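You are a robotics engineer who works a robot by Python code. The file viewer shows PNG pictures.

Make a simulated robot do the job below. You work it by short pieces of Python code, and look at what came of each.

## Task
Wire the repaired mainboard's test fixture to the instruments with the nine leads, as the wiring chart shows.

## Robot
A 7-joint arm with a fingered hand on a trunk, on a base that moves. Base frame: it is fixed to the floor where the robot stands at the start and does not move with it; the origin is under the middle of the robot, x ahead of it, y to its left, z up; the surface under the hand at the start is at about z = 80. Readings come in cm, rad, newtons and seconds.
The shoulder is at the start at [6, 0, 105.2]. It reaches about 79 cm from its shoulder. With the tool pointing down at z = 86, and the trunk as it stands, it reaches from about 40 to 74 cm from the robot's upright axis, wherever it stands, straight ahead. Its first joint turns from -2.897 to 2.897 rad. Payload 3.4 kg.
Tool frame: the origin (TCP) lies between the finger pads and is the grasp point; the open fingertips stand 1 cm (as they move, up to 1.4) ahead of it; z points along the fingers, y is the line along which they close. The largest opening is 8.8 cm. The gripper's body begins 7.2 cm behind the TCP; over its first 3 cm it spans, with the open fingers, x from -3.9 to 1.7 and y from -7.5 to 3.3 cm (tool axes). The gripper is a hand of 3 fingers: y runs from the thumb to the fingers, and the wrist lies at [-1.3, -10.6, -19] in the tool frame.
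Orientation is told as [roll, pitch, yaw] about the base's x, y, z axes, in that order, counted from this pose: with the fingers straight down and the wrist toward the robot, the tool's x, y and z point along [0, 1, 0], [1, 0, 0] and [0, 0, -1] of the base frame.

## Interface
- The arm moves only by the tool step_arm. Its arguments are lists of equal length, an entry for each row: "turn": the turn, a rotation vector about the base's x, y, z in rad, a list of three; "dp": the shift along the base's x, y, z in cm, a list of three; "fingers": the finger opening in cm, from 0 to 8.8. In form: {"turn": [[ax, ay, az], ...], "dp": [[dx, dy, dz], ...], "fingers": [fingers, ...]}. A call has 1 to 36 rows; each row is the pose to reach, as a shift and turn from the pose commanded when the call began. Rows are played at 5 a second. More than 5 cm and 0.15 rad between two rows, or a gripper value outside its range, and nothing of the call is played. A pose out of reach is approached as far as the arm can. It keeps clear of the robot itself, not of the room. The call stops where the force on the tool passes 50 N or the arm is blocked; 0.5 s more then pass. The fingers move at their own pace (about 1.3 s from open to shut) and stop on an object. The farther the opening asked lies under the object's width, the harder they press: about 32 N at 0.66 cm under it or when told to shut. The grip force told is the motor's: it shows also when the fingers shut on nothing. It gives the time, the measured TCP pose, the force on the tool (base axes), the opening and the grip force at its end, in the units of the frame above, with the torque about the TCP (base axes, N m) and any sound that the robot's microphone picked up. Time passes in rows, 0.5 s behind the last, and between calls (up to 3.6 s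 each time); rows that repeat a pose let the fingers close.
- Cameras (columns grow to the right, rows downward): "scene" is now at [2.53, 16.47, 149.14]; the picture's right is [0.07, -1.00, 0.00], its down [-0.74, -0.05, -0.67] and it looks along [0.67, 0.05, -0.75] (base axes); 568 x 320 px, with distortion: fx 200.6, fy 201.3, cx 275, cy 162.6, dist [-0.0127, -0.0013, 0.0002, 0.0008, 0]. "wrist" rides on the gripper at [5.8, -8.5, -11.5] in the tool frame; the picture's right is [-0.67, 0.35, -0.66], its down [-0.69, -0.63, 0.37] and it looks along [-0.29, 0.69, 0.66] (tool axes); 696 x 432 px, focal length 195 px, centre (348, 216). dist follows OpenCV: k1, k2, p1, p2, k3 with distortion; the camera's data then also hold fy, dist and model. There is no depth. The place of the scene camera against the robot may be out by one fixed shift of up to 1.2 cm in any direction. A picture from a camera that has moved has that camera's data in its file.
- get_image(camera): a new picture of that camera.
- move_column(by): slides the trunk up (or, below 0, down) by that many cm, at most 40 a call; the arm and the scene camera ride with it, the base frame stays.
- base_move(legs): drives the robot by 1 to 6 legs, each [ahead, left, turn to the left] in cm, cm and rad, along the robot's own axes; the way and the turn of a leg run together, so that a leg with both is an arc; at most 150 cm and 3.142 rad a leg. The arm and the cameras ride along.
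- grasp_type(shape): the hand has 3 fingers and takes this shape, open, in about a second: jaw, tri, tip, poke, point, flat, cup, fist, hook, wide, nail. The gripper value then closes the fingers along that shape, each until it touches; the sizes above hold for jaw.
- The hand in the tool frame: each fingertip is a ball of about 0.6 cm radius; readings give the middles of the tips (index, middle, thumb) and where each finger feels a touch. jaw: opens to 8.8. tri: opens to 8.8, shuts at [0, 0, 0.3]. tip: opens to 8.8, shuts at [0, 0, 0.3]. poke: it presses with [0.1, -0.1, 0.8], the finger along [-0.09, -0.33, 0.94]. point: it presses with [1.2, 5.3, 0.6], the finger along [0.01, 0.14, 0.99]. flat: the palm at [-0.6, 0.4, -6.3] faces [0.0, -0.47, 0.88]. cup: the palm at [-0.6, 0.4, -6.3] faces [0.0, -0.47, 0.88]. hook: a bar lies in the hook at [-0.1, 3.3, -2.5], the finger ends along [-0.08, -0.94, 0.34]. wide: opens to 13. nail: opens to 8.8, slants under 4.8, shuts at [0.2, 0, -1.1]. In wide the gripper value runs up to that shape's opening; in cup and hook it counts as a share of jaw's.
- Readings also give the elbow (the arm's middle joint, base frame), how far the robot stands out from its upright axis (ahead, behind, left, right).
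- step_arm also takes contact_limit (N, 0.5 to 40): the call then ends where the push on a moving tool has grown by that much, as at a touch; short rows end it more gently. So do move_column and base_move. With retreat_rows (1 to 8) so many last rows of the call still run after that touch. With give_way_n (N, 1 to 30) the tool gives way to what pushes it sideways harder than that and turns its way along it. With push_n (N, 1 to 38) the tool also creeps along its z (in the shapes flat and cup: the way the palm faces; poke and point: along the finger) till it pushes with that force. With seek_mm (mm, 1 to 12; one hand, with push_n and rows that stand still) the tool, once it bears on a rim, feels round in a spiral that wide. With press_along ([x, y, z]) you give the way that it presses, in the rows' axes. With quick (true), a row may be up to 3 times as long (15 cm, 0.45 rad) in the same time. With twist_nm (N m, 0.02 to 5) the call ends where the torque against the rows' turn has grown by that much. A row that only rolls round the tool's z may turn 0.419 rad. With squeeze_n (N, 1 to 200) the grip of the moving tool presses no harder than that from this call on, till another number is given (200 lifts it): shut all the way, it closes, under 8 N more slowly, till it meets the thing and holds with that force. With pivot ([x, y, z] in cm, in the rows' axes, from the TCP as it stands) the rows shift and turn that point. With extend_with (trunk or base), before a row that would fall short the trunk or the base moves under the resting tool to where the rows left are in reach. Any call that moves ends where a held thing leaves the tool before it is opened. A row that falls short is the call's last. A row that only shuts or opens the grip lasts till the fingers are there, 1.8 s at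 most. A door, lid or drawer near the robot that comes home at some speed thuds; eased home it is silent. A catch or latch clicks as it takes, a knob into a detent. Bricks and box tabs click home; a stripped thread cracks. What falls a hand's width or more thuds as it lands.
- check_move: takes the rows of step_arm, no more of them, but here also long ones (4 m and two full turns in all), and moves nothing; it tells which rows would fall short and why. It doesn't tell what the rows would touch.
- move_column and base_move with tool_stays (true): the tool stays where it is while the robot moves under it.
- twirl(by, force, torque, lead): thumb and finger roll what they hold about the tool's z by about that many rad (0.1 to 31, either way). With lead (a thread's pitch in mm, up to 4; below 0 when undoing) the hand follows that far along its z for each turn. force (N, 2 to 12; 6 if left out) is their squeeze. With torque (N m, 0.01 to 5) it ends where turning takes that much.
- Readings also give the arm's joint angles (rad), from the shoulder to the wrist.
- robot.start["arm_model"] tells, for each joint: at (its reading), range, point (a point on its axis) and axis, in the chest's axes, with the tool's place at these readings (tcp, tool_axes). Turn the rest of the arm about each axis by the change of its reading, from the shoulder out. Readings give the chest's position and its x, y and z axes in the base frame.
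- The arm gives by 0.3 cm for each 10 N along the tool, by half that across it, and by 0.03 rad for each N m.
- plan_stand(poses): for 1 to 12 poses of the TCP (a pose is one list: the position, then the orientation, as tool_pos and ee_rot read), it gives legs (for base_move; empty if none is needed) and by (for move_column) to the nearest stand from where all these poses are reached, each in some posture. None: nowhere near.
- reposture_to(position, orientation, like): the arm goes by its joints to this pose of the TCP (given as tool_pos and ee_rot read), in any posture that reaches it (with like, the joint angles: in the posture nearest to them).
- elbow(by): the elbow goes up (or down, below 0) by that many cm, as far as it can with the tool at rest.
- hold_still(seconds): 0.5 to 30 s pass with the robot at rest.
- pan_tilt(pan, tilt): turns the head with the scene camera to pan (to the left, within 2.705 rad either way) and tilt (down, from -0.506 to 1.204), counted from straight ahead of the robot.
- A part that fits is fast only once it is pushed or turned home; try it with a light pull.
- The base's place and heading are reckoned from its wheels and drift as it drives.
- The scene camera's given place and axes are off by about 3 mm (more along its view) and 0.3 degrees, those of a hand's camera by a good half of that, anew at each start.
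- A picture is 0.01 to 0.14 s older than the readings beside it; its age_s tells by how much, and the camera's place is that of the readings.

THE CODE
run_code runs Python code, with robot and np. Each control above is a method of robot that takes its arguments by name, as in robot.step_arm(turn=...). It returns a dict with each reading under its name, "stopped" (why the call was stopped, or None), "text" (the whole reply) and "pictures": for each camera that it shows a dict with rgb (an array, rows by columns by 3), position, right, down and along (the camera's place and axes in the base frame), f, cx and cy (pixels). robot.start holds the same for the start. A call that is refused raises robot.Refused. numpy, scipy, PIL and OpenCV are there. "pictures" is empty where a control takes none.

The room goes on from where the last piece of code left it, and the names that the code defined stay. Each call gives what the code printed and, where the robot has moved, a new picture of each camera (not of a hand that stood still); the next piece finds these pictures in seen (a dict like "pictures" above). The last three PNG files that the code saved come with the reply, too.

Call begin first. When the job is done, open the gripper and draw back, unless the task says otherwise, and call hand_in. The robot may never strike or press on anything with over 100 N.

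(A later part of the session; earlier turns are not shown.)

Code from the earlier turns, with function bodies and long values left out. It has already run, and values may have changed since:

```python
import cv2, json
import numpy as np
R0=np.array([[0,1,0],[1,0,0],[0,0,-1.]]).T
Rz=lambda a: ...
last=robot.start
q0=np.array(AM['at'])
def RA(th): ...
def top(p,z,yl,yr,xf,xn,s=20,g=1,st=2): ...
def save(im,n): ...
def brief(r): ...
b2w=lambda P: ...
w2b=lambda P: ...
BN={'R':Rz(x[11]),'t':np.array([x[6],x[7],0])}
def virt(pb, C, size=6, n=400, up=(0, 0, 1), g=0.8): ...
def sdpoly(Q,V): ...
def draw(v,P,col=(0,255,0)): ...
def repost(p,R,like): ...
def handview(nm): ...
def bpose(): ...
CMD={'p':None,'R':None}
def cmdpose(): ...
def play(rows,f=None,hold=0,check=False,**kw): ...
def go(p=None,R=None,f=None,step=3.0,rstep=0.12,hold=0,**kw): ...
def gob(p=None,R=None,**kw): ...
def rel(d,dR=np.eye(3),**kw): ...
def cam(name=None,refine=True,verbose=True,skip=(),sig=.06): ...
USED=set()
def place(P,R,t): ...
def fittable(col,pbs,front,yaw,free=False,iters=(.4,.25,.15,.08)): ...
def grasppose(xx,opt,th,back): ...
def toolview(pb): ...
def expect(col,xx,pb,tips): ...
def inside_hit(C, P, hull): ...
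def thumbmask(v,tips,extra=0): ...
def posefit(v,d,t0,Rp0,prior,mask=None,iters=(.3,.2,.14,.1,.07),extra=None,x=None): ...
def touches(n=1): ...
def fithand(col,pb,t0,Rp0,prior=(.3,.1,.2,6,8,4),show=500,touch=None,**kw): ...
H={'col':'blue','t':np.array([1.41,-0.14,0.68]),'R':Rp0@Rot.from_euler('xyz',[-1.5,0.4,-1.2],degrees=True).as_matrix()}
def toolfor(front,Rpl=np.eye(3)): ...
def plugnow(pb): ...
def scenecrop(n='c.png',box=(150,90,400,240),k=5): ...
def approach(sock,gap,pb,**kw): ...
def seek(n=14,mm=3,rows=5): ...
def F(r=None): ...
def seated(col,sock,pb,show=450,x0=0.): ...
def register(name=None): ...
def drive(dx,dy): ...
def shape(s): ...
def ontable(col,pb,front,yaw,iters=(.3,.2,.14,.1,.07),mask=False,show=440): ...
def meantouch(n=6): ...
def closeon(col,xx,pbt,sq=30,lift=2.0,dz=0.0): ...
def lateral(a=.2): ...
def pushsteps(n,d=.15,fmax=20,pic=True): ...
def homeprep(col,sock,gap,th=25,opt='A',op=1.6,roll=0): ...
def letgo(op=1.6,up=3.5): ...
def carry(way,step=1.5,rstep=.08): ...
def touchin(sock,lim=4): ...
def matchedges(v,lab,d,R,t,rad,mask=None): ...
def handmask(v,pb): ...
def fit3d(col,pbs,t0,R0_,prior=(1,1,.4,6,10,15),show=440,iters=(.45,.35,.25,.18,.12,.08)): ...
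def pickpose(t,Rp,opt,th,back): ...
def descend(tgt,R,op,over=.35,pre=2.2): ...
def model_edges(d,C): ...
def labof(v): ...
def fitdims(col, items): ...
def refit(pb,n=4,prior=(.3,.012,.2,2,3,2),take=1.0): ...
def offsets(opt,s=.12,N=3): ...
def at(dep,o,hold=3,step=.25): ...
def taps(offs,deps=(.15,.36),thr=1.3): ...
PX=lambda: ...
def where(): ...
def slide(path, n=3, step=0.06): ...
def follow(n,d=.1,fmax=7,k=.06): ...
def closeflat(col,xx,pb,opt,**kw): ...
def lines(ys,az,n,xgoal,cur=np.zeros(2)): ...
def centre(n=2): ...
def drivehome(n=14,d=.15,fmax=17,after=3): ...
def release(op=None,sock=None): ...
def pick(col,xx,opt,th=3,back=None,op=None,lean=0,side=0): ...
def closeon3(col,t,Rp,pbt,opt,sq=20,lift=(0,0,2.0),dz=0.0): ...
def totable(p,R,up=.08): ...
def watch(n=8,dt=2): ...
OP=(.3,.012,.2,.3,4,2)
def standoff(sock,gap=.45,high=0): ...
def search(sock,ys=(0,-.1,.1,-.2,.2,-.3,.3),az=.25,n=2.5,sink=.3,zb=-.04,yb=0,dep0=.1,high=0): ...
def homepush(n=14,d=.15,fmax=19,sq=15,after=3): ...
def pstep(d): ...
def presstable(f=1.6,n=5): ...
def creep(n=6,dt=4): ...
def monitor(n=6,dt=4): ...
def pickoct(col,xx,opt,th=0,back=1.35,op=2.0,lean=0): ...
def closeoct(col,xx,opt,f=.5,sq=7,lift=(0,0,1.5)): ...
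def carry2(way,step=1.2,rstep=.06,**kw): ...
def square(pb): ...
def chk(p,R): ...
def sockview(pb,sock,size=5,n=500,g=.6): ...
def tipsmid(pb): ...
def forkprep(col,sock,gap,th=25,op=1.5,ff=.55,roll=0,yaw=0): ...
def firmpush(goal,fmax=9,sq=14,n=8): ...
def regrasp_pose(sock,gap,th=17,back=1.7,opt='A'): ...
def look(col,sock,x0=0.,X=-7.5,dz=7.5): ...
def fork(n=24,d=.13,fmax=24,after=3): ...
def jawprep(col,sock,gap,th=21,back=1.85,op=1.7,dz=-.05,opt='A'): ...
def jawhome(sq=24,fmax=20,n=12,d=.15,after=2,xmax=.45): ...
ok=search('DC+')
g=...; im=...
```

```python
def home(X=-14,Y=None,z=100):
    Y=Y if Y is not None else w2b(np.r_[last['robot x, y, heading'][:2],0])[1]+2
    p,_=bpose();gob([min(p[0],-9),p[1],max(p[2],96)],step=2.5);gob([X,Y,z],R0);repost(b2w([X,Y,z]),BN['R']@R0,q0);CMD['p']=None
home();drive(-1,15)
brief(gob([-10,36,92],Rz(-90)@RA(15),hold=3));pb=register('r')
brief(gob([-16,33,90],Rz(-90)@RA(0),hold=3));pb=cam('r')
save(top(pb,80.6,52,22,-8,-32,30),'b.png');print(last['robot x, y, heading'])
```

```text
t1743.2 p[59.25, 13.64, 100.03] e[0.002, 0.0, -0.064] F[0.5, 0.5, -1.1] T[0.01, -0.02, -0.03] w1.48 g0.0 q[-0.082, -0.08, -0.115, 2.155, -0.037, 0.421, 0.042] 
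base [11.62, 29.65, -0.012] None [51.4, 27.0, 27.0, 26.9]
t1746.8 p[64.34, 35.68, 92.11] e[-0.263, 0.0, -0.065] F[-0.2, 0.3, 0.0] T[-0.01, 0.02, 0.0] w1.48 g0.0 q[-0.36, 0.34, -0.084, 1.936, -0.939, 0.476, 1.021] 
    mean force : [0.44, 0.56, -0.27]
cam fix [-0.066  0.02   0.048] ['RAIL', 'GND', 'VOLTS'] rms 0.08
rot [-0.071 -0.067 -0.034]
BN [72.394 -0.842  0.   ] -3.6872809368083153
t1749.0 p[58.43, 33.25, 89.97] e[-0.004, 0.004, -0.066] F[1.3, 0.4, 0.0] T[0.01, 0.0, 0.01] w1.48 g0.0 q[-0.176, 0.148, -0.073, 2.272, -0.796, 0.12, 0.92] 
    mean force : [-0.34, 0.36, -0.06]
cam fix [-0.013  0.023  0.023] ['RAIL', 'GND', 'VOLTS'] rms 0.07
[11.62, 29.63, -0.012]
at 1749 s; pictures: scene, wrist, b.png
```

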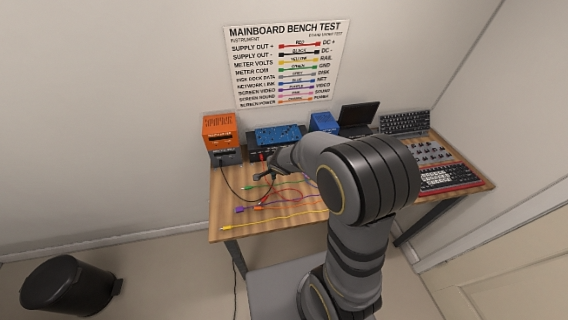

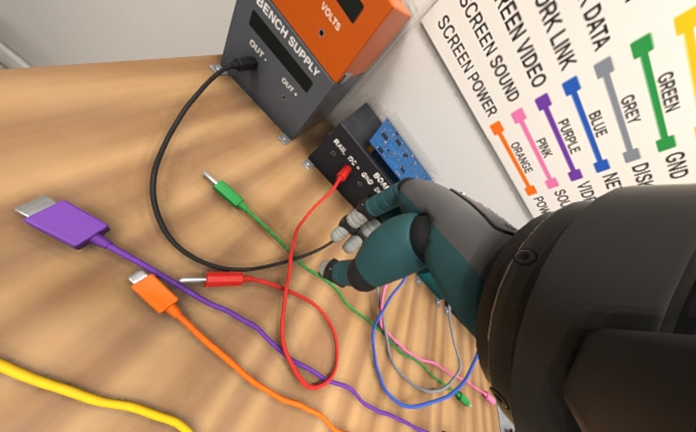

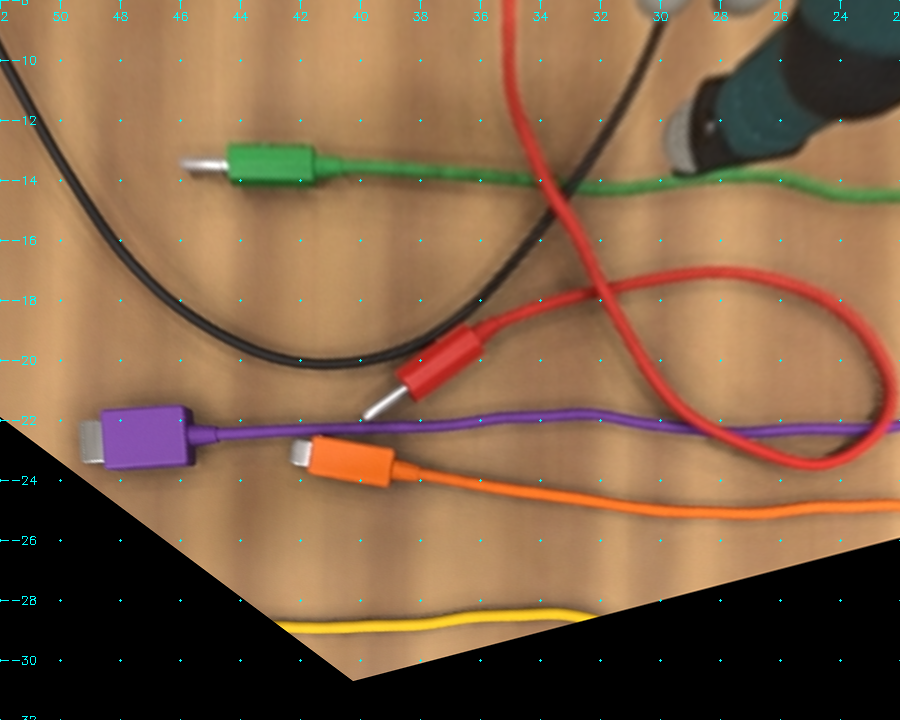

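```python
go(f=2.1,hold=3)
xx,im=ontable('red',pb,[-21.0,38.5],128)
pb2,x2,im0=pick('red',xx,'B',th=2,back=1.35,op=2.15,side=-.25)
print([(pb2['tp']+pb2['tR']@t).round(2) for t in pb2['tips']],F(),last.get('touch'))
save(np.hstack([cv2.resize(im,(500,500)),im0]),'b.png')
```

```text
red on table [-20.91  38.49  80.03 125.83] err 0.039
t1751.9 p[54.81, 37.94, 85.81] e[0.031, -0.001, 0.564] F[-0.4, -0.2, -0.1] T[-0.01, -0.02, 0.0] w1.81 g0.1 q[0.988, 0.496, 1.082, 2.33, -0.81, 0.049, 0.154] 
cam fix [-0.023  0.007 -0.047] ['COM', 'VOLTS'] rms 0.05
STOPPED: stopped in row 12: the force on the tool changed by as much as was asked; the commanded pose now lies on the row's line, as far along as the tool got []
t1757.7 p[54.83, 37.81, 80.95] e[0.031, -0.001, 0.562] F[0.8, 0.4, 2.0] T[-0.05, 0.02, 0.0] w2.05 g0.0 q[0.604, 0.524, 0.653, 2.311, -0.749, -0.145, 0.103] STOP: stopped in row 12: the force on the tool changed by as much as was asked; the commanded pose now lies on the row's line, as far along as the tool got
    stopped in row 12 : the force on the tool changed by as much as was asked; the commanded pose now lies on the row's line, as far along as the tool got
cam fix [ 0.004 -0.042 -0.05 ] ['COM', 'VOLTS'] rms 0.04
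tool [-19.982  37.4    81.067] aim [-19.912  37.533  81.13 ]
red on table [-20.9   38.43  80.03 126.82] err 0.043
[array([-18.99,  38.69,  80.71]), array([-18.12,  37.64,  80.76]), array([-21.37,  36.37,  80.75])] [0.8 0.5 2. ] None
at 1758 s; pictures: scene, wrist, b.png
```

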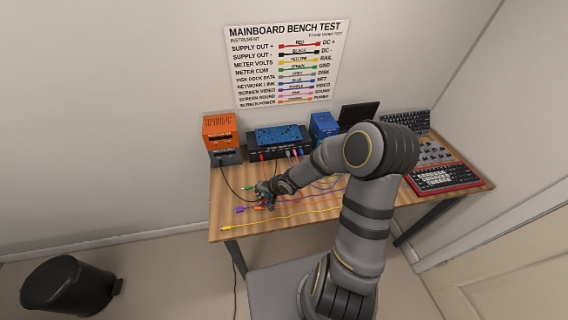

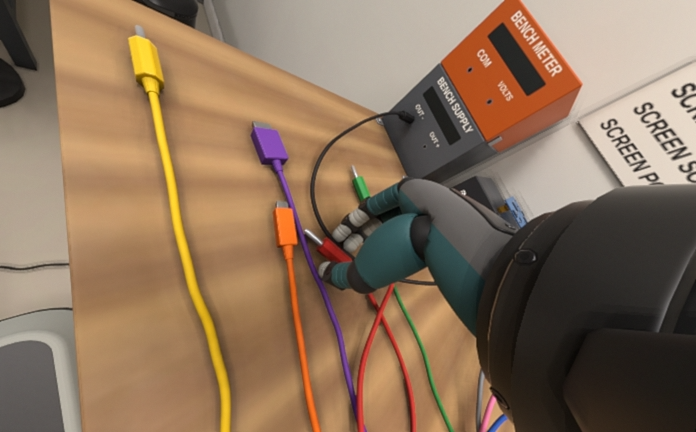

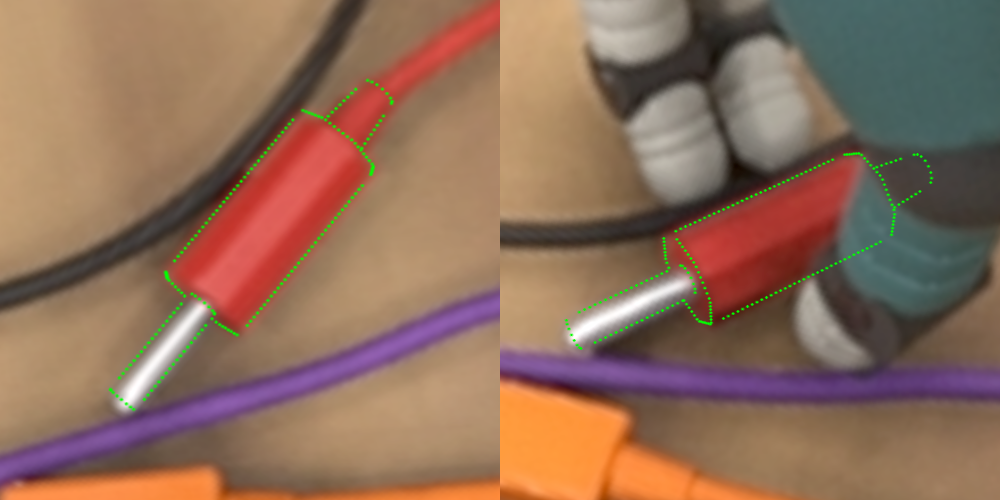

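```python
pb3=presstable(f=1.7,n=4)
x3,im1=ontable('red',pb3,x2,x2[3],iters=(.2,.14,.1,.07),mask=True,show=500)
im=closeoct('red',x3,'B',f=.3,lift=(0,0,2.2));H['roll']=0;save(np.hstack([im1,im]),'a.png')
```

```text
pressed [-1.  -0.3  3.5] 1.73 [None, [-1.32, 1.23, 0.97], [0.29, -1.79, 0.96]] tp [-19.98  37.39  81.  ] tips [[-19.14, 38.76, 80.8], [-18.33, 37.5, 80.69], [-21.35, 36.45, 80.69]]
red on table [-20.65  38.61  80.03 123.4 ] err 0.06
t1763.2 p[54.85, 37.7, 81.02] e[0.031, -0.001, 0.562] F[-0.6, -1.8, 3.4] T[-0.02, 0.06, 0.01] w0.76 g6.7 q[0.6, 0.527, 0.649, 2.307, -0.747, -0.147, 0.101] 
    mean force : [-0.88, -0.62, 4.15]
    touch : [[0.6, 0.59, 0.21], [-0.9, 0.6, 0.38], [0.14, -0.89, 0.49]]
tp [-20.    37.38  81.  ] tips [[-19.51, 38.33, 80.74], [-18.62, 37.1, 80.63], [-20.96, 36.81, 80.7]]
t1764.8 p[54.94, 37.65, 83.01] e[0.031, -0.001, 0.562] F[-0.4, 0.1, 0.3] T[0.03, 0.02, -0.02] w0.76 g6.9 q[0.766, 0.501, 0.826, 2.321, -0.805, -0.068, 0.147] 
    touch : [[0.55, 0.58, 0.23], [-0.99, 0.55, 0.36], [0.01, -0.68, 0.4]]
expected [1.37 0.19 0.41]
touch [[0.58, 0.56, 0.3], [-1.01, 0.47, 0.3], [-0.05, -0.69, 0.32]] w 0.76
in hand: shift [ 0.08 -0.    0.07] roll,pitch,yaw [ 0.   0.8 -0.4] front [ 1.45 -0.06  0.34] err 0.036
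at 1766 s; pictures: scene, wrist, a.png
```

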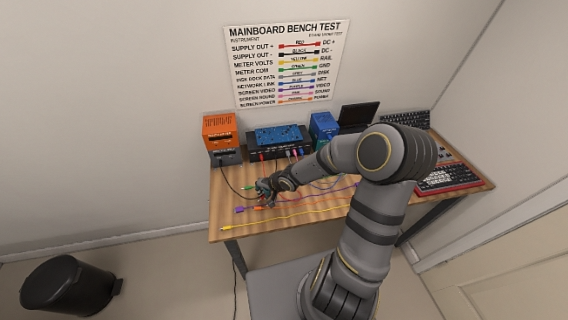

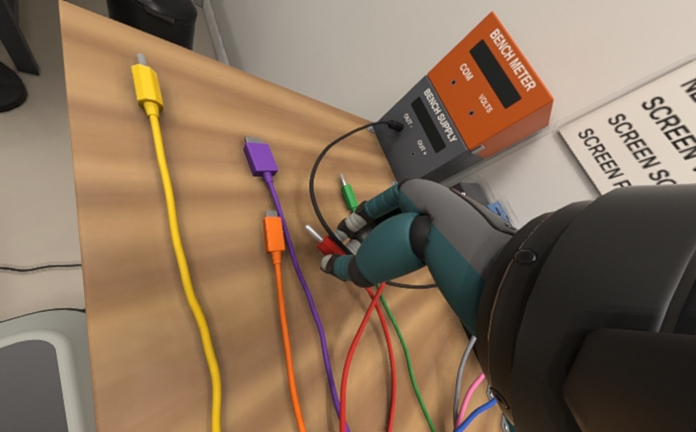

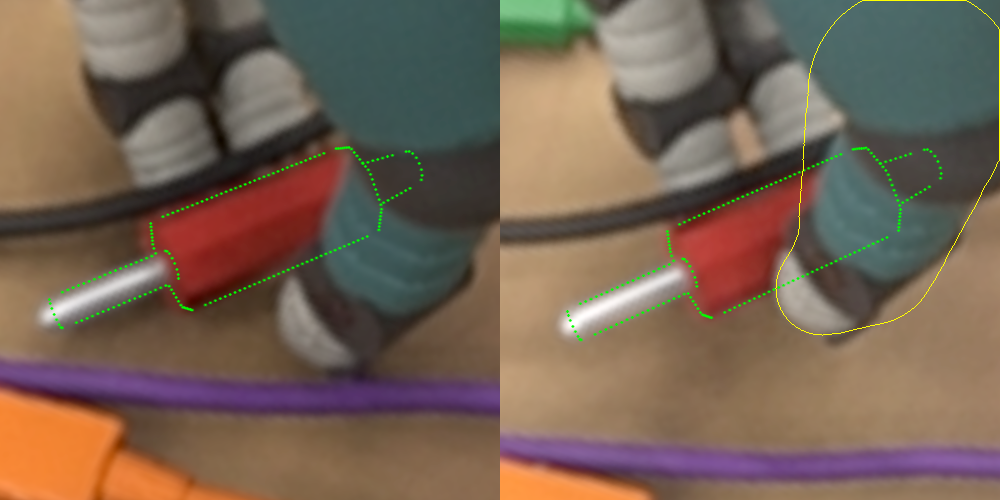

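```python
r=rel([0,0,-2.1],step=.25,contact_limit=2);print(F(),bpose()[0]);rel([0,0,.08])
r=rel([-1.7,-2.0,0],Rz(-8),step=.3,contact_limit=4,hold=1);brief(r)
go(f=2.3,hold=5);rel([0.2,0.15,3.5],step=.5,hold=1);rel([0,-2,2.5],step=1,hold=2);pb=cam('r')
save(top(pb,80.6,48,24,-12,-32,36),'b.png')
```

```text
[-0.   0.4  0.6] [-19.961  37.406  80.97 ]
t1771.2 p[53.17, 35.85, 81.04] e[0.031, -0.004, 0.426] F[1.7, 0.9, 0.9] T[0.02, 0.01, -0.02] w0.76 g7.2 q[0.506, 0.415, 0.511, 2.423, -0.578, -0.248, 0.084] 
    touch : [[0.52, 0.68, 0.35], [-1.02, 0.59, 0.27], [0.0, -0.67, 0.24]]
cam fix [ 0.014 -0.047  0.   ] ['COM', 'VOLTS'] rms 0.05
at 1777 s; pictures: scene, wrist, b.png
```

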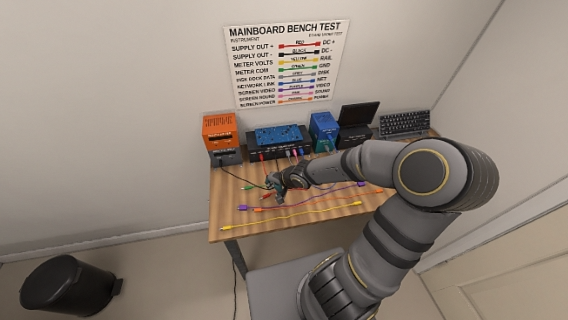

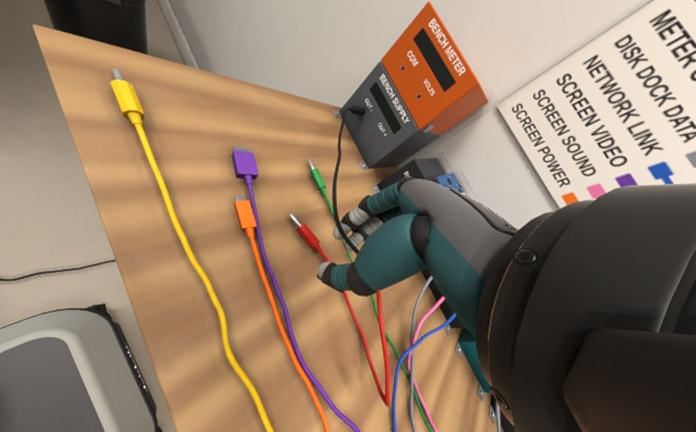

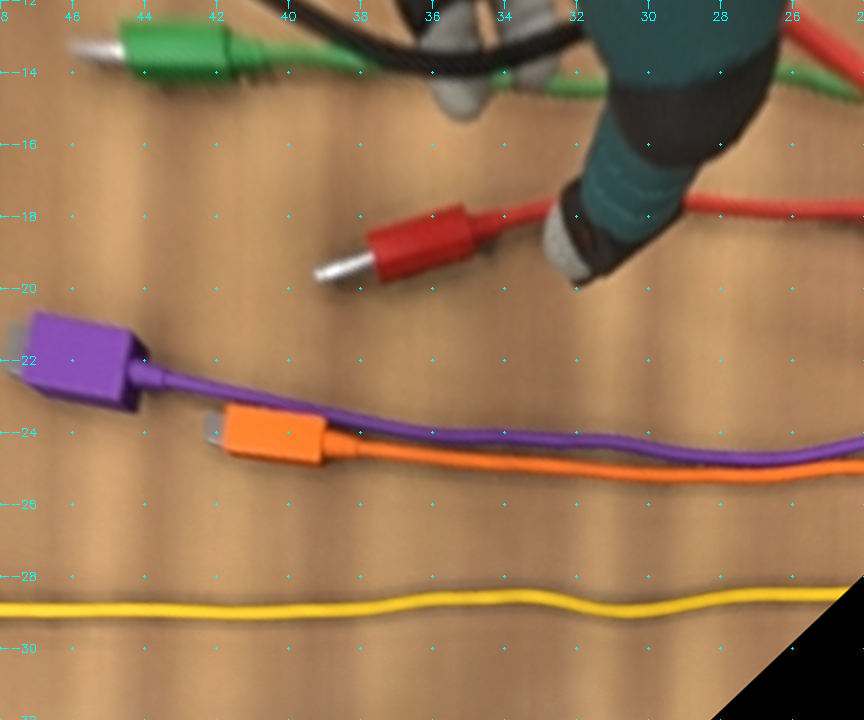

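```python
r=rel([3,2,-2.5],step=.6,f=4.5,hold=3,contact_limit=4);brief(r)
pb=cam('r');save(pb['rgb'],'a.png')
r=rel([1,0,6],step=.8,hold=2);pb=cam('r')
save(top(pb,80.6,48,20,-10,-32,32),'b.png')
```

```text
t1779.3 p[56.21, 35.8, 84.68] e[0.033, -0.004, 0.428] F[-0.6, -0.3, -0.2] T[-0.02, 0.0, 0.0] w4.43 g0.0 q[0.749, 0.421, 0.785, 2.311, -0.85, -0.058, 0.337] 
    mean force : [0.23, 0.11, -0.06]
cam fix [-0.006 -0.056 -0.078] ['COM', 'VOLTS'] rms 0.04
cam fix [ 0.019 -0.008  0.113] ['COM', 'VOLTS'] rms 0.07
at 1782 s; pictures: scene, wrist, a.png, b.png
```

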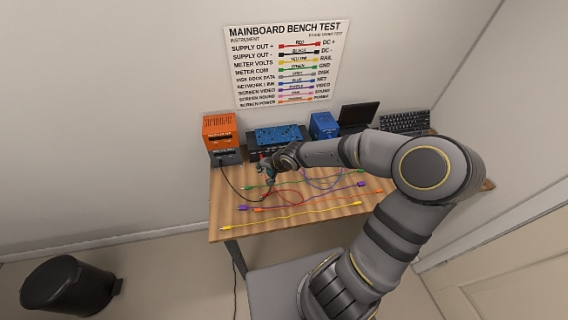

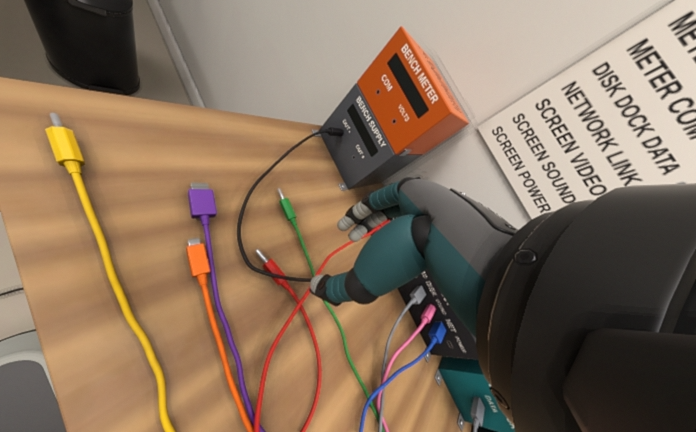

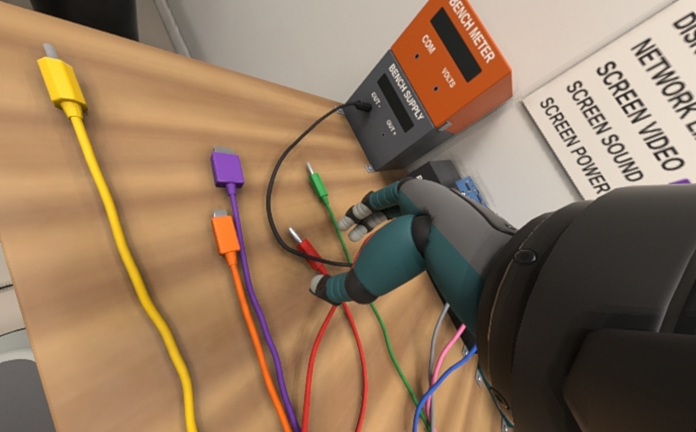

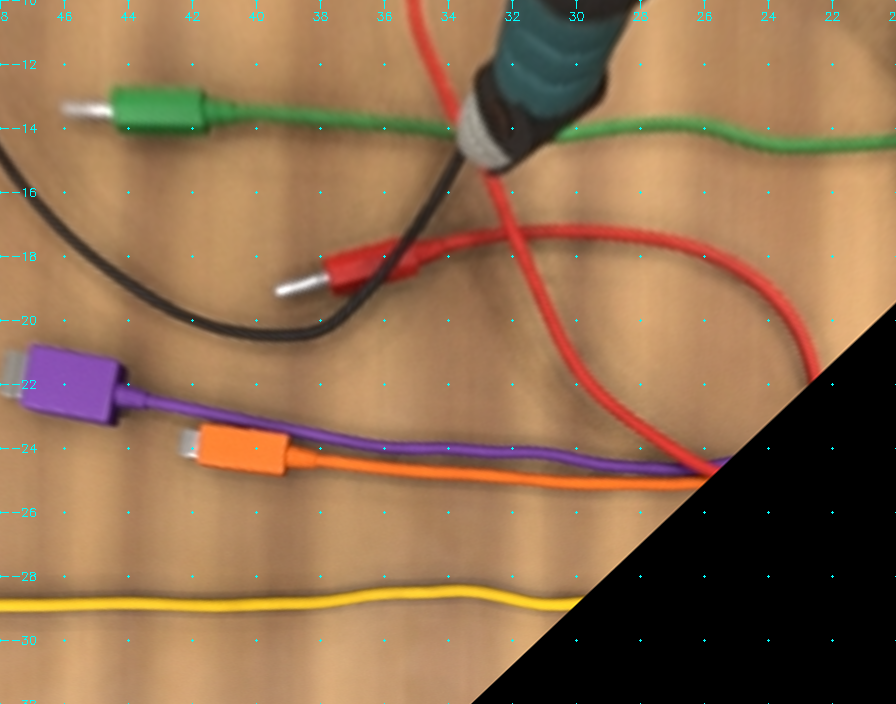

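```python
brief(gob([-15,18,90],R0,f=0,hold=5));pb=cam('r')
save(top(pb,80.4,42,8,-8,-32,30),'b.png');scenecrop(box=(200,150,370,240),k=6)
```

```text
t1784.3 p[58.47, 18.02, 89.82] e[0.003, 0.001, -0.065] F[0.2, -0.1, 0.4] T[-0.03, 0.01, -0.04] w0.02 g7.7 q[1.37, 0.435, 1.082, 2.168, -0.805, 0.199, 0.349] 
    mean force : [-0.01, 0.02, 0.05]
cam fix [-0.004 -0.007  0.05 ] ['RAIL', 'GND', 'VIDEO'] rms 0.07
at 1784 s; pictures: scene, wrist, b.png, c.png
```

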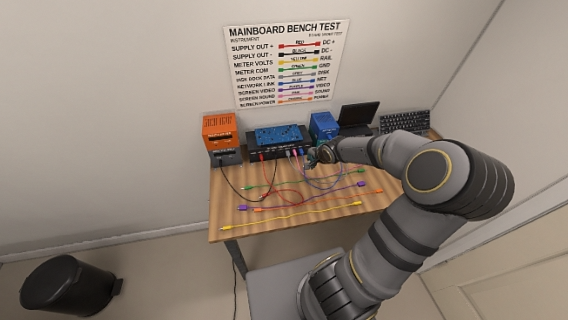

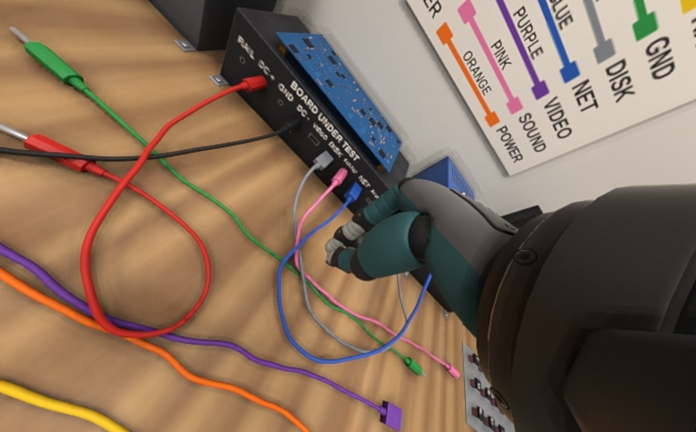

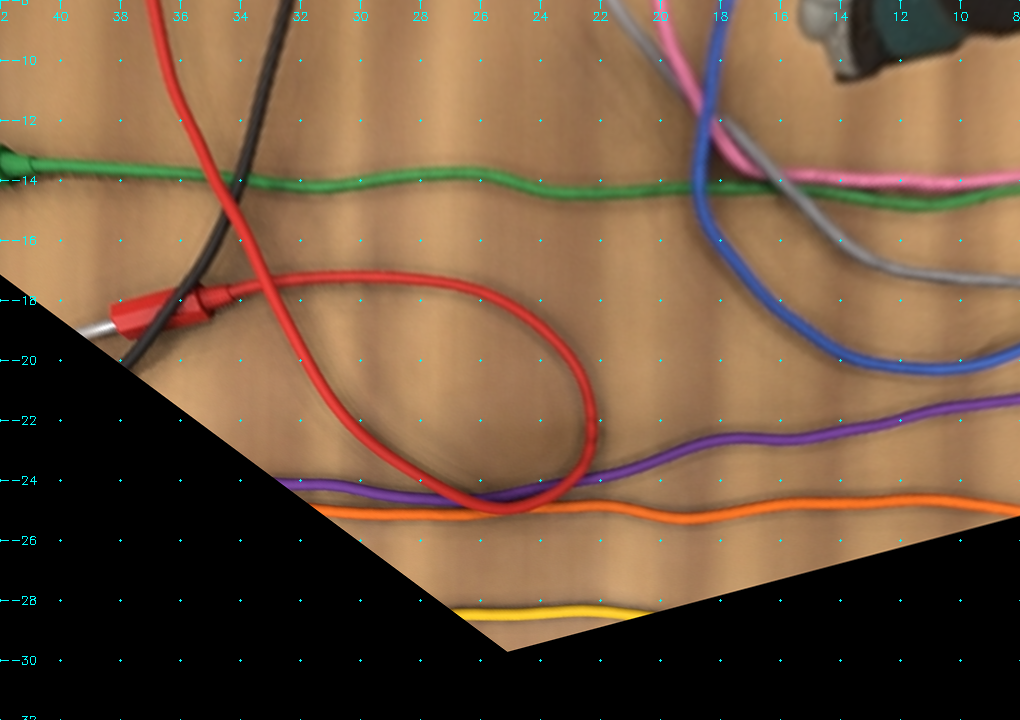

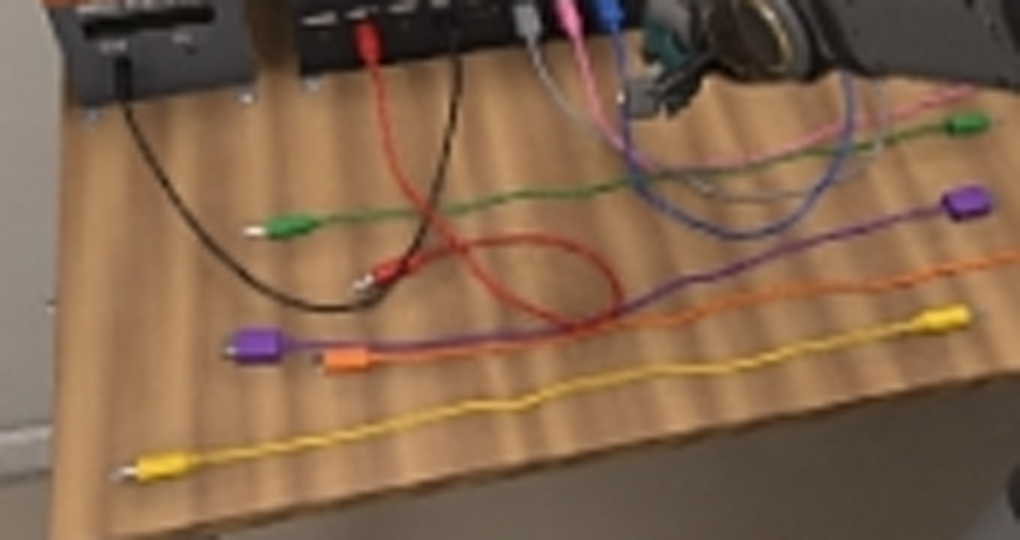

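```python
shape('poke');PK=np.array([.1,-.1,.8])
def pokedown(xy,R=None,lim=1.5,z=80.4):
    R=R0 if R is None else R;tg=np.r_[xy,z]-R@PK
    gob(tg+[0,0,6],R,step=2);gob(tg+[0,0,1.6],R,step=1,hold=3,contact_limit=3);pb=cam('hp')
    d=tg-pb['tp'];rel([d[0],d[1],d[2]+.6],step=.3,hold=2,contact_limit=3)
    r=rel([0,0,-1.1],step=.1,contact_limit=lim,hold=1);pb=cam('hp');print('tip',(pb['tp']+pb['tR']@PK).round(2),F(),r.get('touch'),r['fingertips']);return pb
pb=pokedown([-17.25,29.3]);save(virt(pb,[-17.25,29.3,80.4],8,600)[0],'a.png')
```

```text
cam fix [-0.006 -0.045 -0.034] ['RAIL', 'GND', 'VIDEO'] rms 0.05
STOPPED: stopped in row 9: the force on the tool changed by as much as was asked; the commanded pose now lies on the row's line, as far along as the tool got []
cam fix [ 0.058 -0.024  0.009] ['RAIL', 'GND', 'VIDEO'] rms 0.08
tip [-17.3   29.44  80.33] [ 0.3 -0.6 -0.1] None [[0.19, -0.14, 0.23], [-0.62, -0.23, -3.98], [0.51, -0.25, -3.48]]
at 1794 s; pictures: scene, wrist, a.png
```

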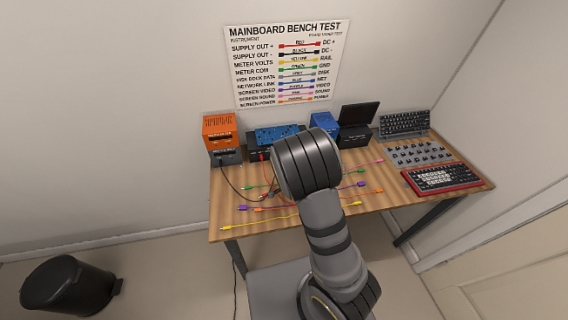

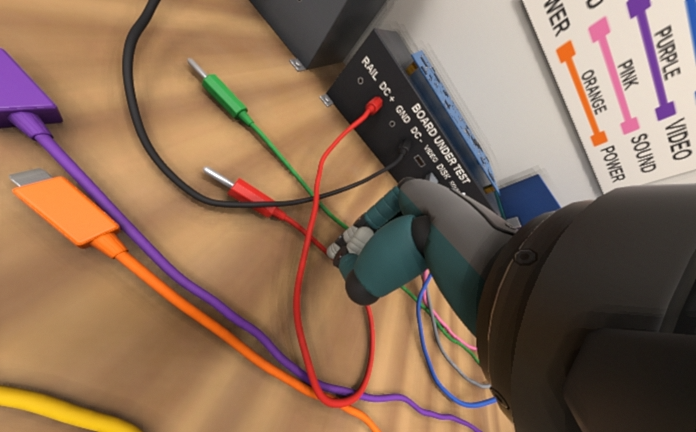

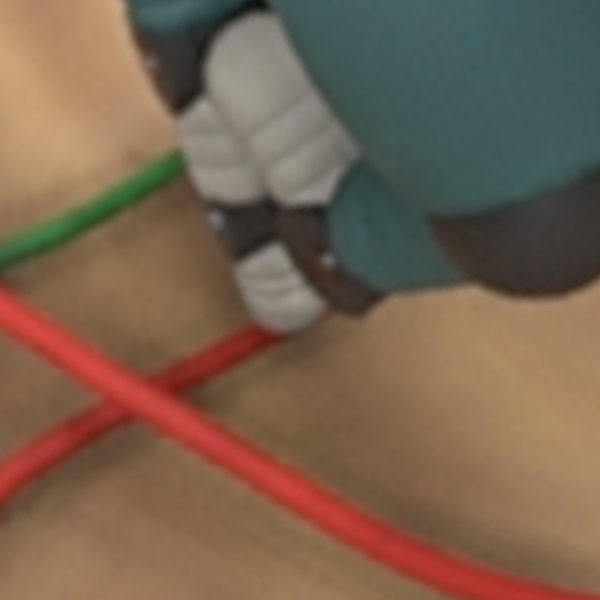

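```python
for i in range(4):
    r=rel([0,0,-.05],hold=3);print(F(),r.get('touch'))
    if F()[2]>1.2:break
r=rel([0,-3.5,0],step=.3,hold=2);print(F(),r.get('touch'));pb=cam('r')
save(top(pb,80.6,44,20,-10,-30,36),'b.png')
```

```text
[0.1 0.2 0.7] None
[-0.1  1.3  2.4] None
[-0.6  0.6  2.1] None
cam fix [ 0.025 -0.101 -0.02 ] ['RAIL', 'GND', 'VIDEO'] rms 0.04
at 1799 s; pictures: scene, wrist, b.png
```

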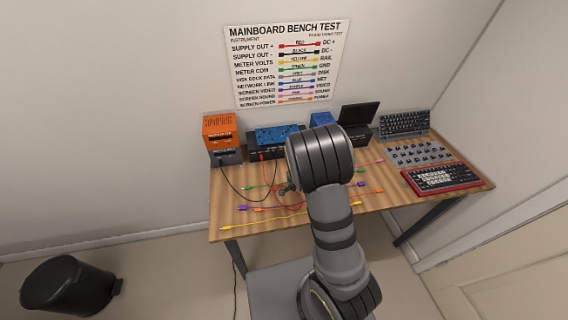

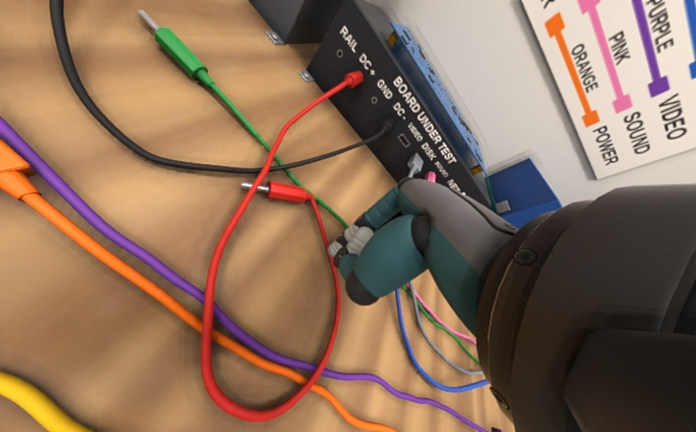

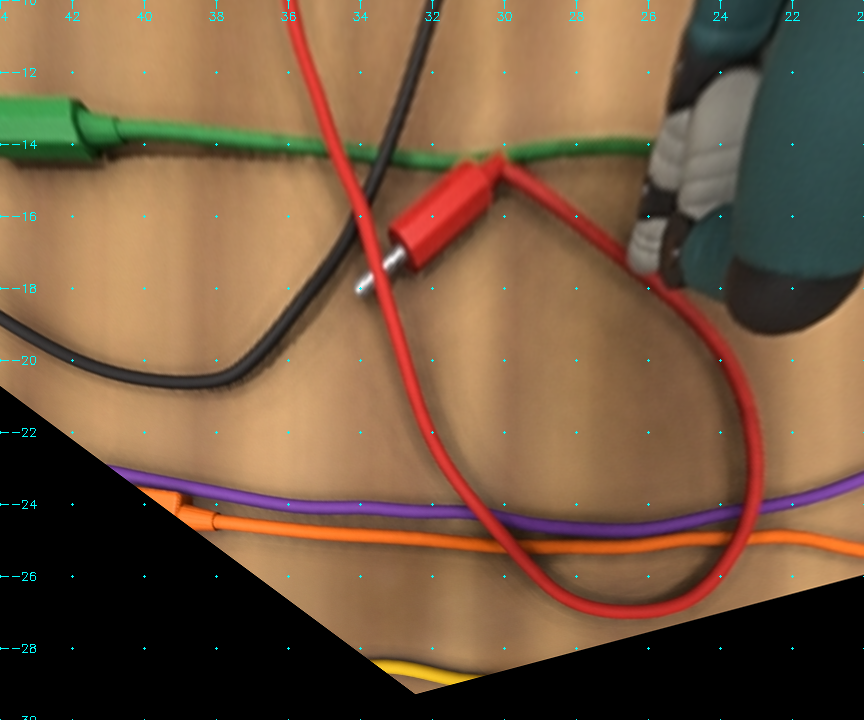

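```python
r=rel([-3.2,-3.6,0],step=.3,hold=2);print(F())
rel([0,0,1],step=.3);rel([0,0,6],step=1.5);shape('jaw');go(f=2,hold=6)
brief(gob([-16,24,89],R0,hold=3));pb=cam('r')
save(top(pb,80.6,40,16,-10,-30,36),'b.png')
```

```text
[0.2 0.2 0.9]
t1810.2 p[58.06, 24.18, 88.88] e[-0.007, -0.003, -0.065] F[-0.6, 0.3, -1.2] T[-0.01, -0.02, -0.01] w1.95 g0.2 q[-0.166, 0.192, -0.374, 2.276, -1.829, -0.145, 1.751] 
    mean force : [0.56, -0.05, 0.02]
cam fix [ 0.016 -0.02   0.036] ['RAIL', 'GND', 'VIDEO'] rms 0.06
at 1810 s; pictures: scene, wrist, b.png
```

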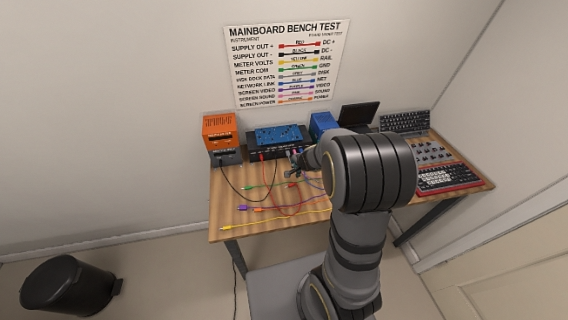

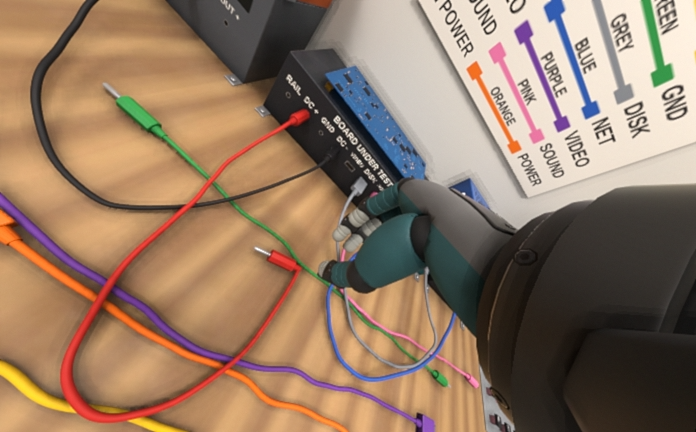

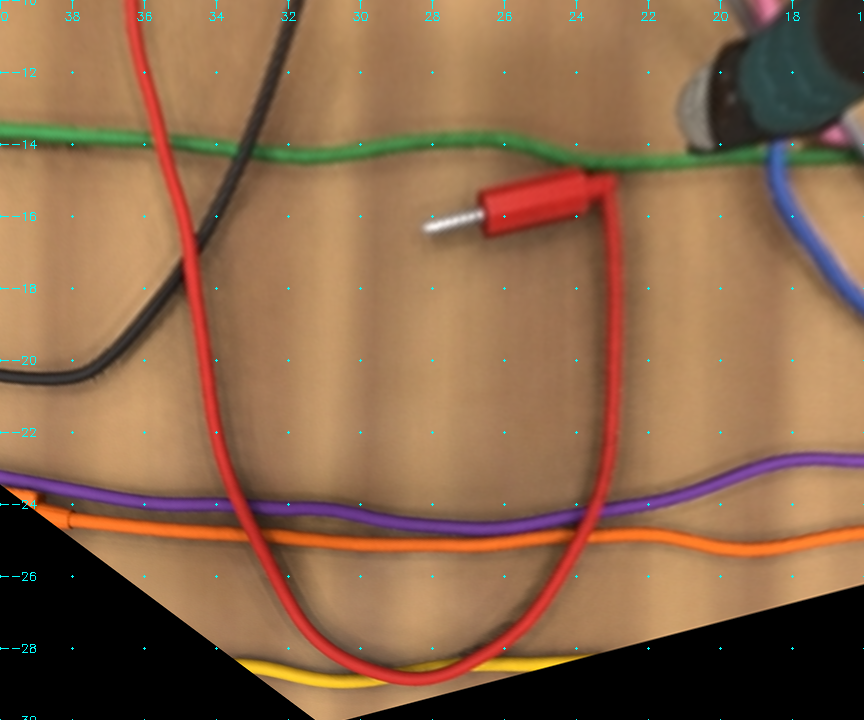

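```python
def drag(xy,d,R=None):
    if last['shape']!='poke':shape('poke')
    pb=pokedown(xy,R,lim=2)
    for i in range(5):
        r=rel([0,0,-.05],hold=3)
        if F()[2]>1.2:break
    print('press',F());r=rel([d[0],d[1],0],step=.3,hold=2);print('dragged',F())
    rel([0,0,1],step=.3);rel([0,0,6],step=1.5)
drag([-17.6,23.0],[-3.6,0])
shape('jaw');go(f=2,hold=6)
brief(gob([-16,22,89],R0,hold=3));pb=cam('r')
save(top(pb,80.6,40,16,-10,-33,36),'b.png')
```

```text
cam fix [-0.03  -0.015 -0.033] ['RAIL', 'GND', 'VIDEO'] rms 0.08
STOPPED: stopped in row 7: the force on the tool changed by as much as was asked; the commanded pose now lies on the row's line, as far along as the tool got []
cam fix [ 0.006 -0.026  0.087] ['RAIL', 'GND', 'VIDEO'] rms 0.06
tip [-17.55  22.94  80.54] [-0.5  0.9  1.5] None [[0.05, 0.62, 0.47], [-0.82, -0.25, -4.04], [2.82, 3.41, -2.66]]
press [0.5 0.  0.4]
dragged [-0.2  0.1  0.6]
t1838.8 p[57.72, 22.0, 89.06] e[0.004, 0.004, -0.063] F[0.2, -0.1, 0.2] T[-0.02, 0.01, -0.01] w1.16 g0.1 q[-0.14, 0.202, -0.424, 2.258, -1.848, -0.213, 1.724] 
    mean force : [0.19, -0.11, 0.25]
cam fix [0.031 0.012 0.033] ['RAIL', 'GND', 'VIDEO'] rms 0.09
at 1839 s; pictures: scene, wrist, b.png
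```

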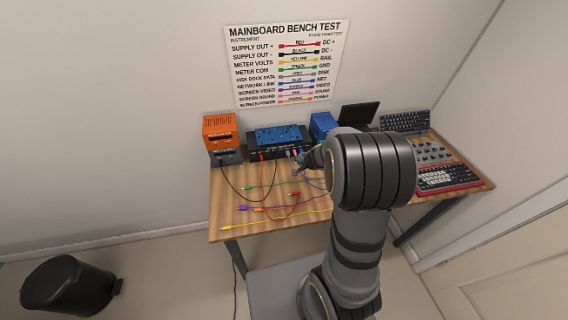

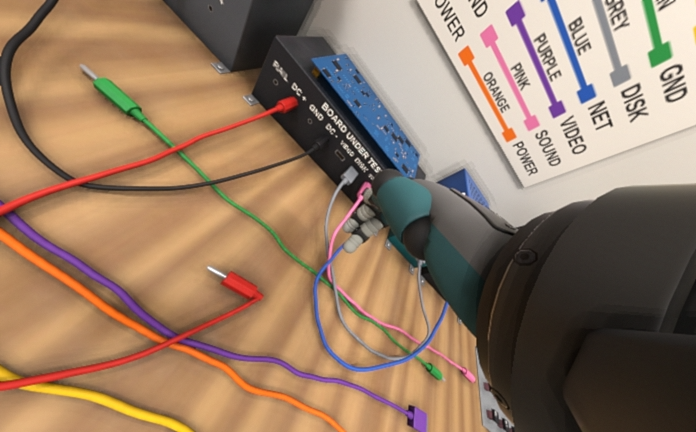

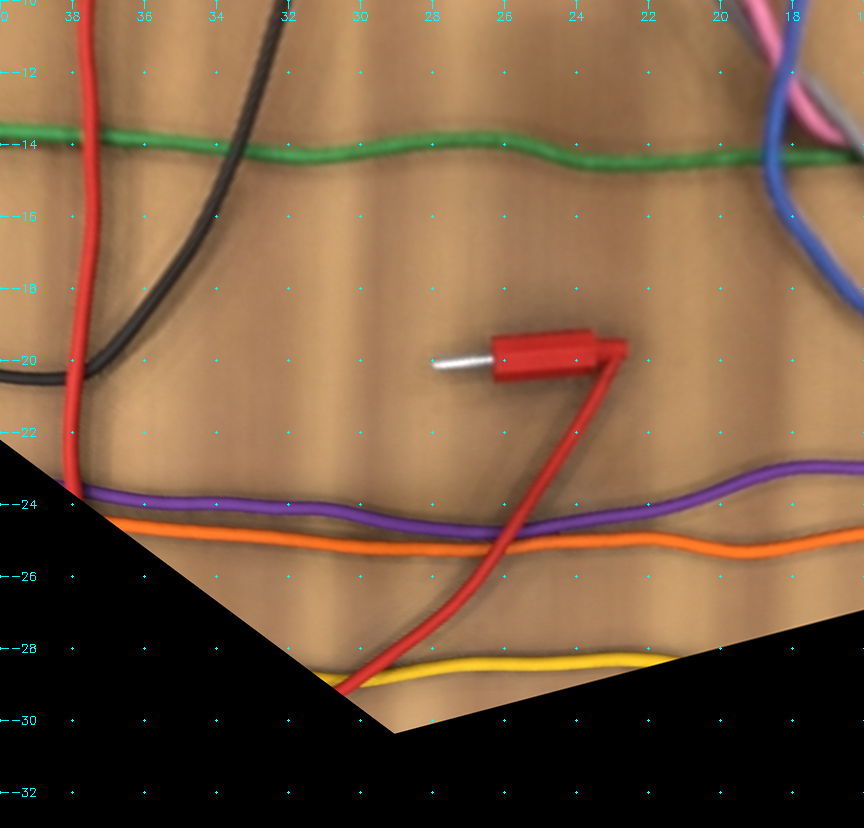

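```python
print(last['shape'],last['fingertips'],last.get('touch'))
rel([0,0,5],step=2)
r=shape('flat');print(r['fingertips']);r=shape('jaw');print(r['fingertips']);r=go(hold=4);print(r['fingertips'])
r=go(f=2,hold=7);print(r['gripper_width'],r['fingertips'])
```

```text
jaw [[0.01, 3.01, 0.31], [-0.91, 1.52, 0.32], [1.22, 3.8, -3.06]] None
[[0.97, 7.54, -1.52], [-0.9, 8.7, -1.33], [3.88, 4.27, -3.62]]
[[0.53, 4.99, 0.17], [-0.93, 5.19, 0.4], [0.91, -4.4, 0.32]]
[[0.45, 4.57, 0.35], [-0.94, 4.97, 0.28], [-0.04, -5.06, 0.11]]
2.13 [[0.5, 1.59, 0.37], [-0.97, 1.64, 0.32], [-0.04, -1.72, 0.2]]
at 1848 s; pictures: scene, wrist
```

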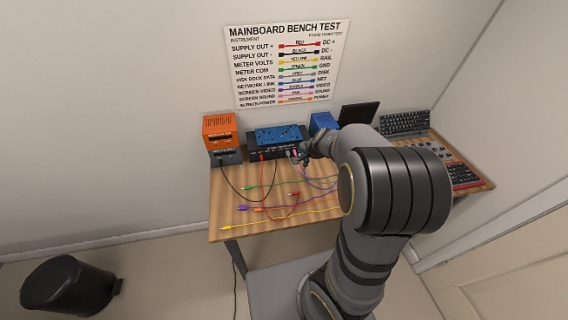

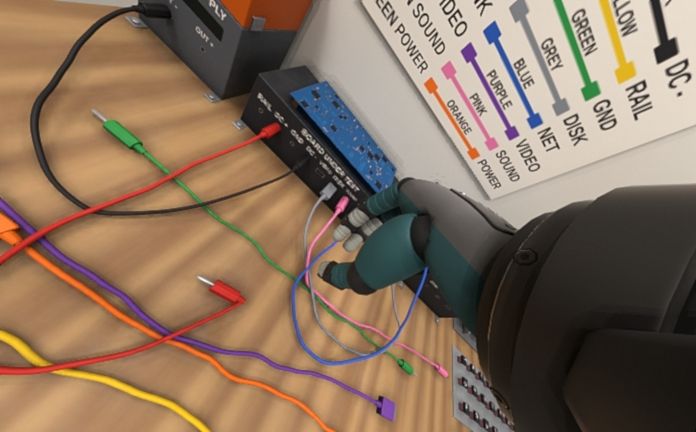

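```python
home();drive(-2,2)
brief(gob([-15,24,89],R0,hold=3));pb=register('r');pb=cam('r')
xx,im=ontable('red',pb,[-20.0,26.3],94)
x3,im=pickoct('red',xx,'B',th=2,back=1.35,op=1.9);save(im,'b.png')
im=closeoct('red',x3,'B',f=.3);H['roll']=0;save(im,'a.png')
```

```text
t1854.8 p[60.32, 28.54, 100.03] e[-0.001, -0.002, -0.066] F[0.0, 0.0, -1.0] T[-0.01, -0.01, 0.05] w2.13 g0.0 q[-0.66, -0.017, -0.703, 2.08, -0.033, 0.426, 0.03] 
base [9.58, 31.86, -0.016] None [53.5, 25.6, 27.6, 27.5]
t1857.4 p[58.92, 24.09, 88.98] e[-0.001, -0.002, -0.066] F[0.2, 0.4, -0.6] T[-0.01, 0.0, 0.02] w2.13 g0.0 q[-0.014, 0.283, -0.272, 2.14, 1.136, 0.197, -1.239] 
    mean force : [0.22, 0.1, -0.13]
cam fix [ 0.077  0.131 -0.03 ] ['RAIL', 'GND', 'VIDEO'] rms 0.03
rot [ 0.144 -0.008 -0.132]
BN [72.259 -1.003  0.   ] -3.7795184487089526
cam fix [-0.007 -0.022 -0.029] ['RAIL', 'GND', 'VIDEO'] rms 0.07
red on table [-20.01  26.3   80.03  94.77] err 0.047
t1858.6 p[53.91, 25.15, 85.75] e[0.035, -0.004, 0.013] F[0.6, -0.7, -0.3] T[-0.01, -0.03, -0.02] w1.91 g0.0 q[0.204, 0.243, -0.093, 2.339, 1.808, 0.243, -2.04] 
cam fix [-0.049 -0.204 -0.024] ['RAIL', 'GND', 'VIDEO'] rms 0.03
STOPPED: stopped in row 12: the force on the tool changed by as much as was asked; the commanded pose now lies on the row's line, as far along as the tool got []
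t1864.6 p[54.32, 25.57, 81.01] e[0.035, -0.002, 0.013] F[-0.4, -1.0, 1.4] T[-0.03, 0.0, -0.02] w1.87 g0.0 q[0.072, 0.429, -0.213, 2.313, 2.246, 0.351, -2.438] STOP: stopped in row 12: the force on the tool changed by as much as was asked; the commanded pose now lies on the row's line, as far along as the tool got
    touch : [None, None, [0.29, -1.9, 1.04]]
    stopped in row 12 : the force on the tool changed by as much as was asked; the commanded pose now lies on the row's line, as far along as the tool got
cam fix [-0.064 -0.313 -0.006] ['RAIL', 'GND', 'VIDEO'] rms 0.03
tool [-19.772  25.111  80.996] aim [-19.9   24.94  81.13]
red on table [-19.87  26.26  80.03  92.51] err 0.05
pressed [ 0.1 -0.2  6.3] 1.43 [None, [-1.1, 0.94, 0.84], [0.36, -1.52, 0.86]] tp [-19.77  25.05  80.98] tips [[-18.67, 25.65, 80.7], [-18.61, 24.19, 80.72], [-21.1, 24.97, 80.84]]
red on table [-19.86  26.17  80.03  91.38] err 0.043
plug in tool [ 1.11 -0.    0.39]
t1871.5 p[54.22, 25.64, 80.78] e[0.034, -0.003, 0.012] F[-1.1, -0.9, 6.0] T[0.02, 0.12, 0.0] w1.29 g7.3 q[0.07, 0.435, -0.215, 2.311, 2.246, 0.354, -2.44] 
    mean force : [-0.5, -0.16, 6.2]
    touch : [[0.41, 0.69, 0.2], [-1.04, 0.71, 0.42], [0.13, -1.02, 0.55]]
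tp [-19.76  25.12  80.86] tips [[-18.71, 25.67, 80.66], [-18.6, 24.26, 80.6], [-20.9, 25.01, 80.65]]
t1872.7 p[54.26, 25.51, 82.21] e[0.034, -0.004, 0.012] F[-0.1, -0.5, -0.3] T[-0.02, 0.0, -0.01] w1.28 g6.9 q[0.094, 0.38, -0.19, 2.321, 2.168, 0.319, -2.37] 
    touch : [[0.47, 0.8, 0.17], [-0.86, 0.6, 0.31], [0.08, -0.74, 0.19]]
expected [ 1.04 -0.02  0.27]
touch [[0.52, 0.71, 0.17], [-0.91, 0.6, 0.33], [0.0, -0.68, 0.18]] w 1.28
in hand: shift [ 0.07 -0.   -0.03] roll,pitch,yaw [ 0.  -0.3 -1. ] front [1.11 0.01 0.31] err 0.057
at 1874 s; pictures: scene, wrist, b.png, a.png
```

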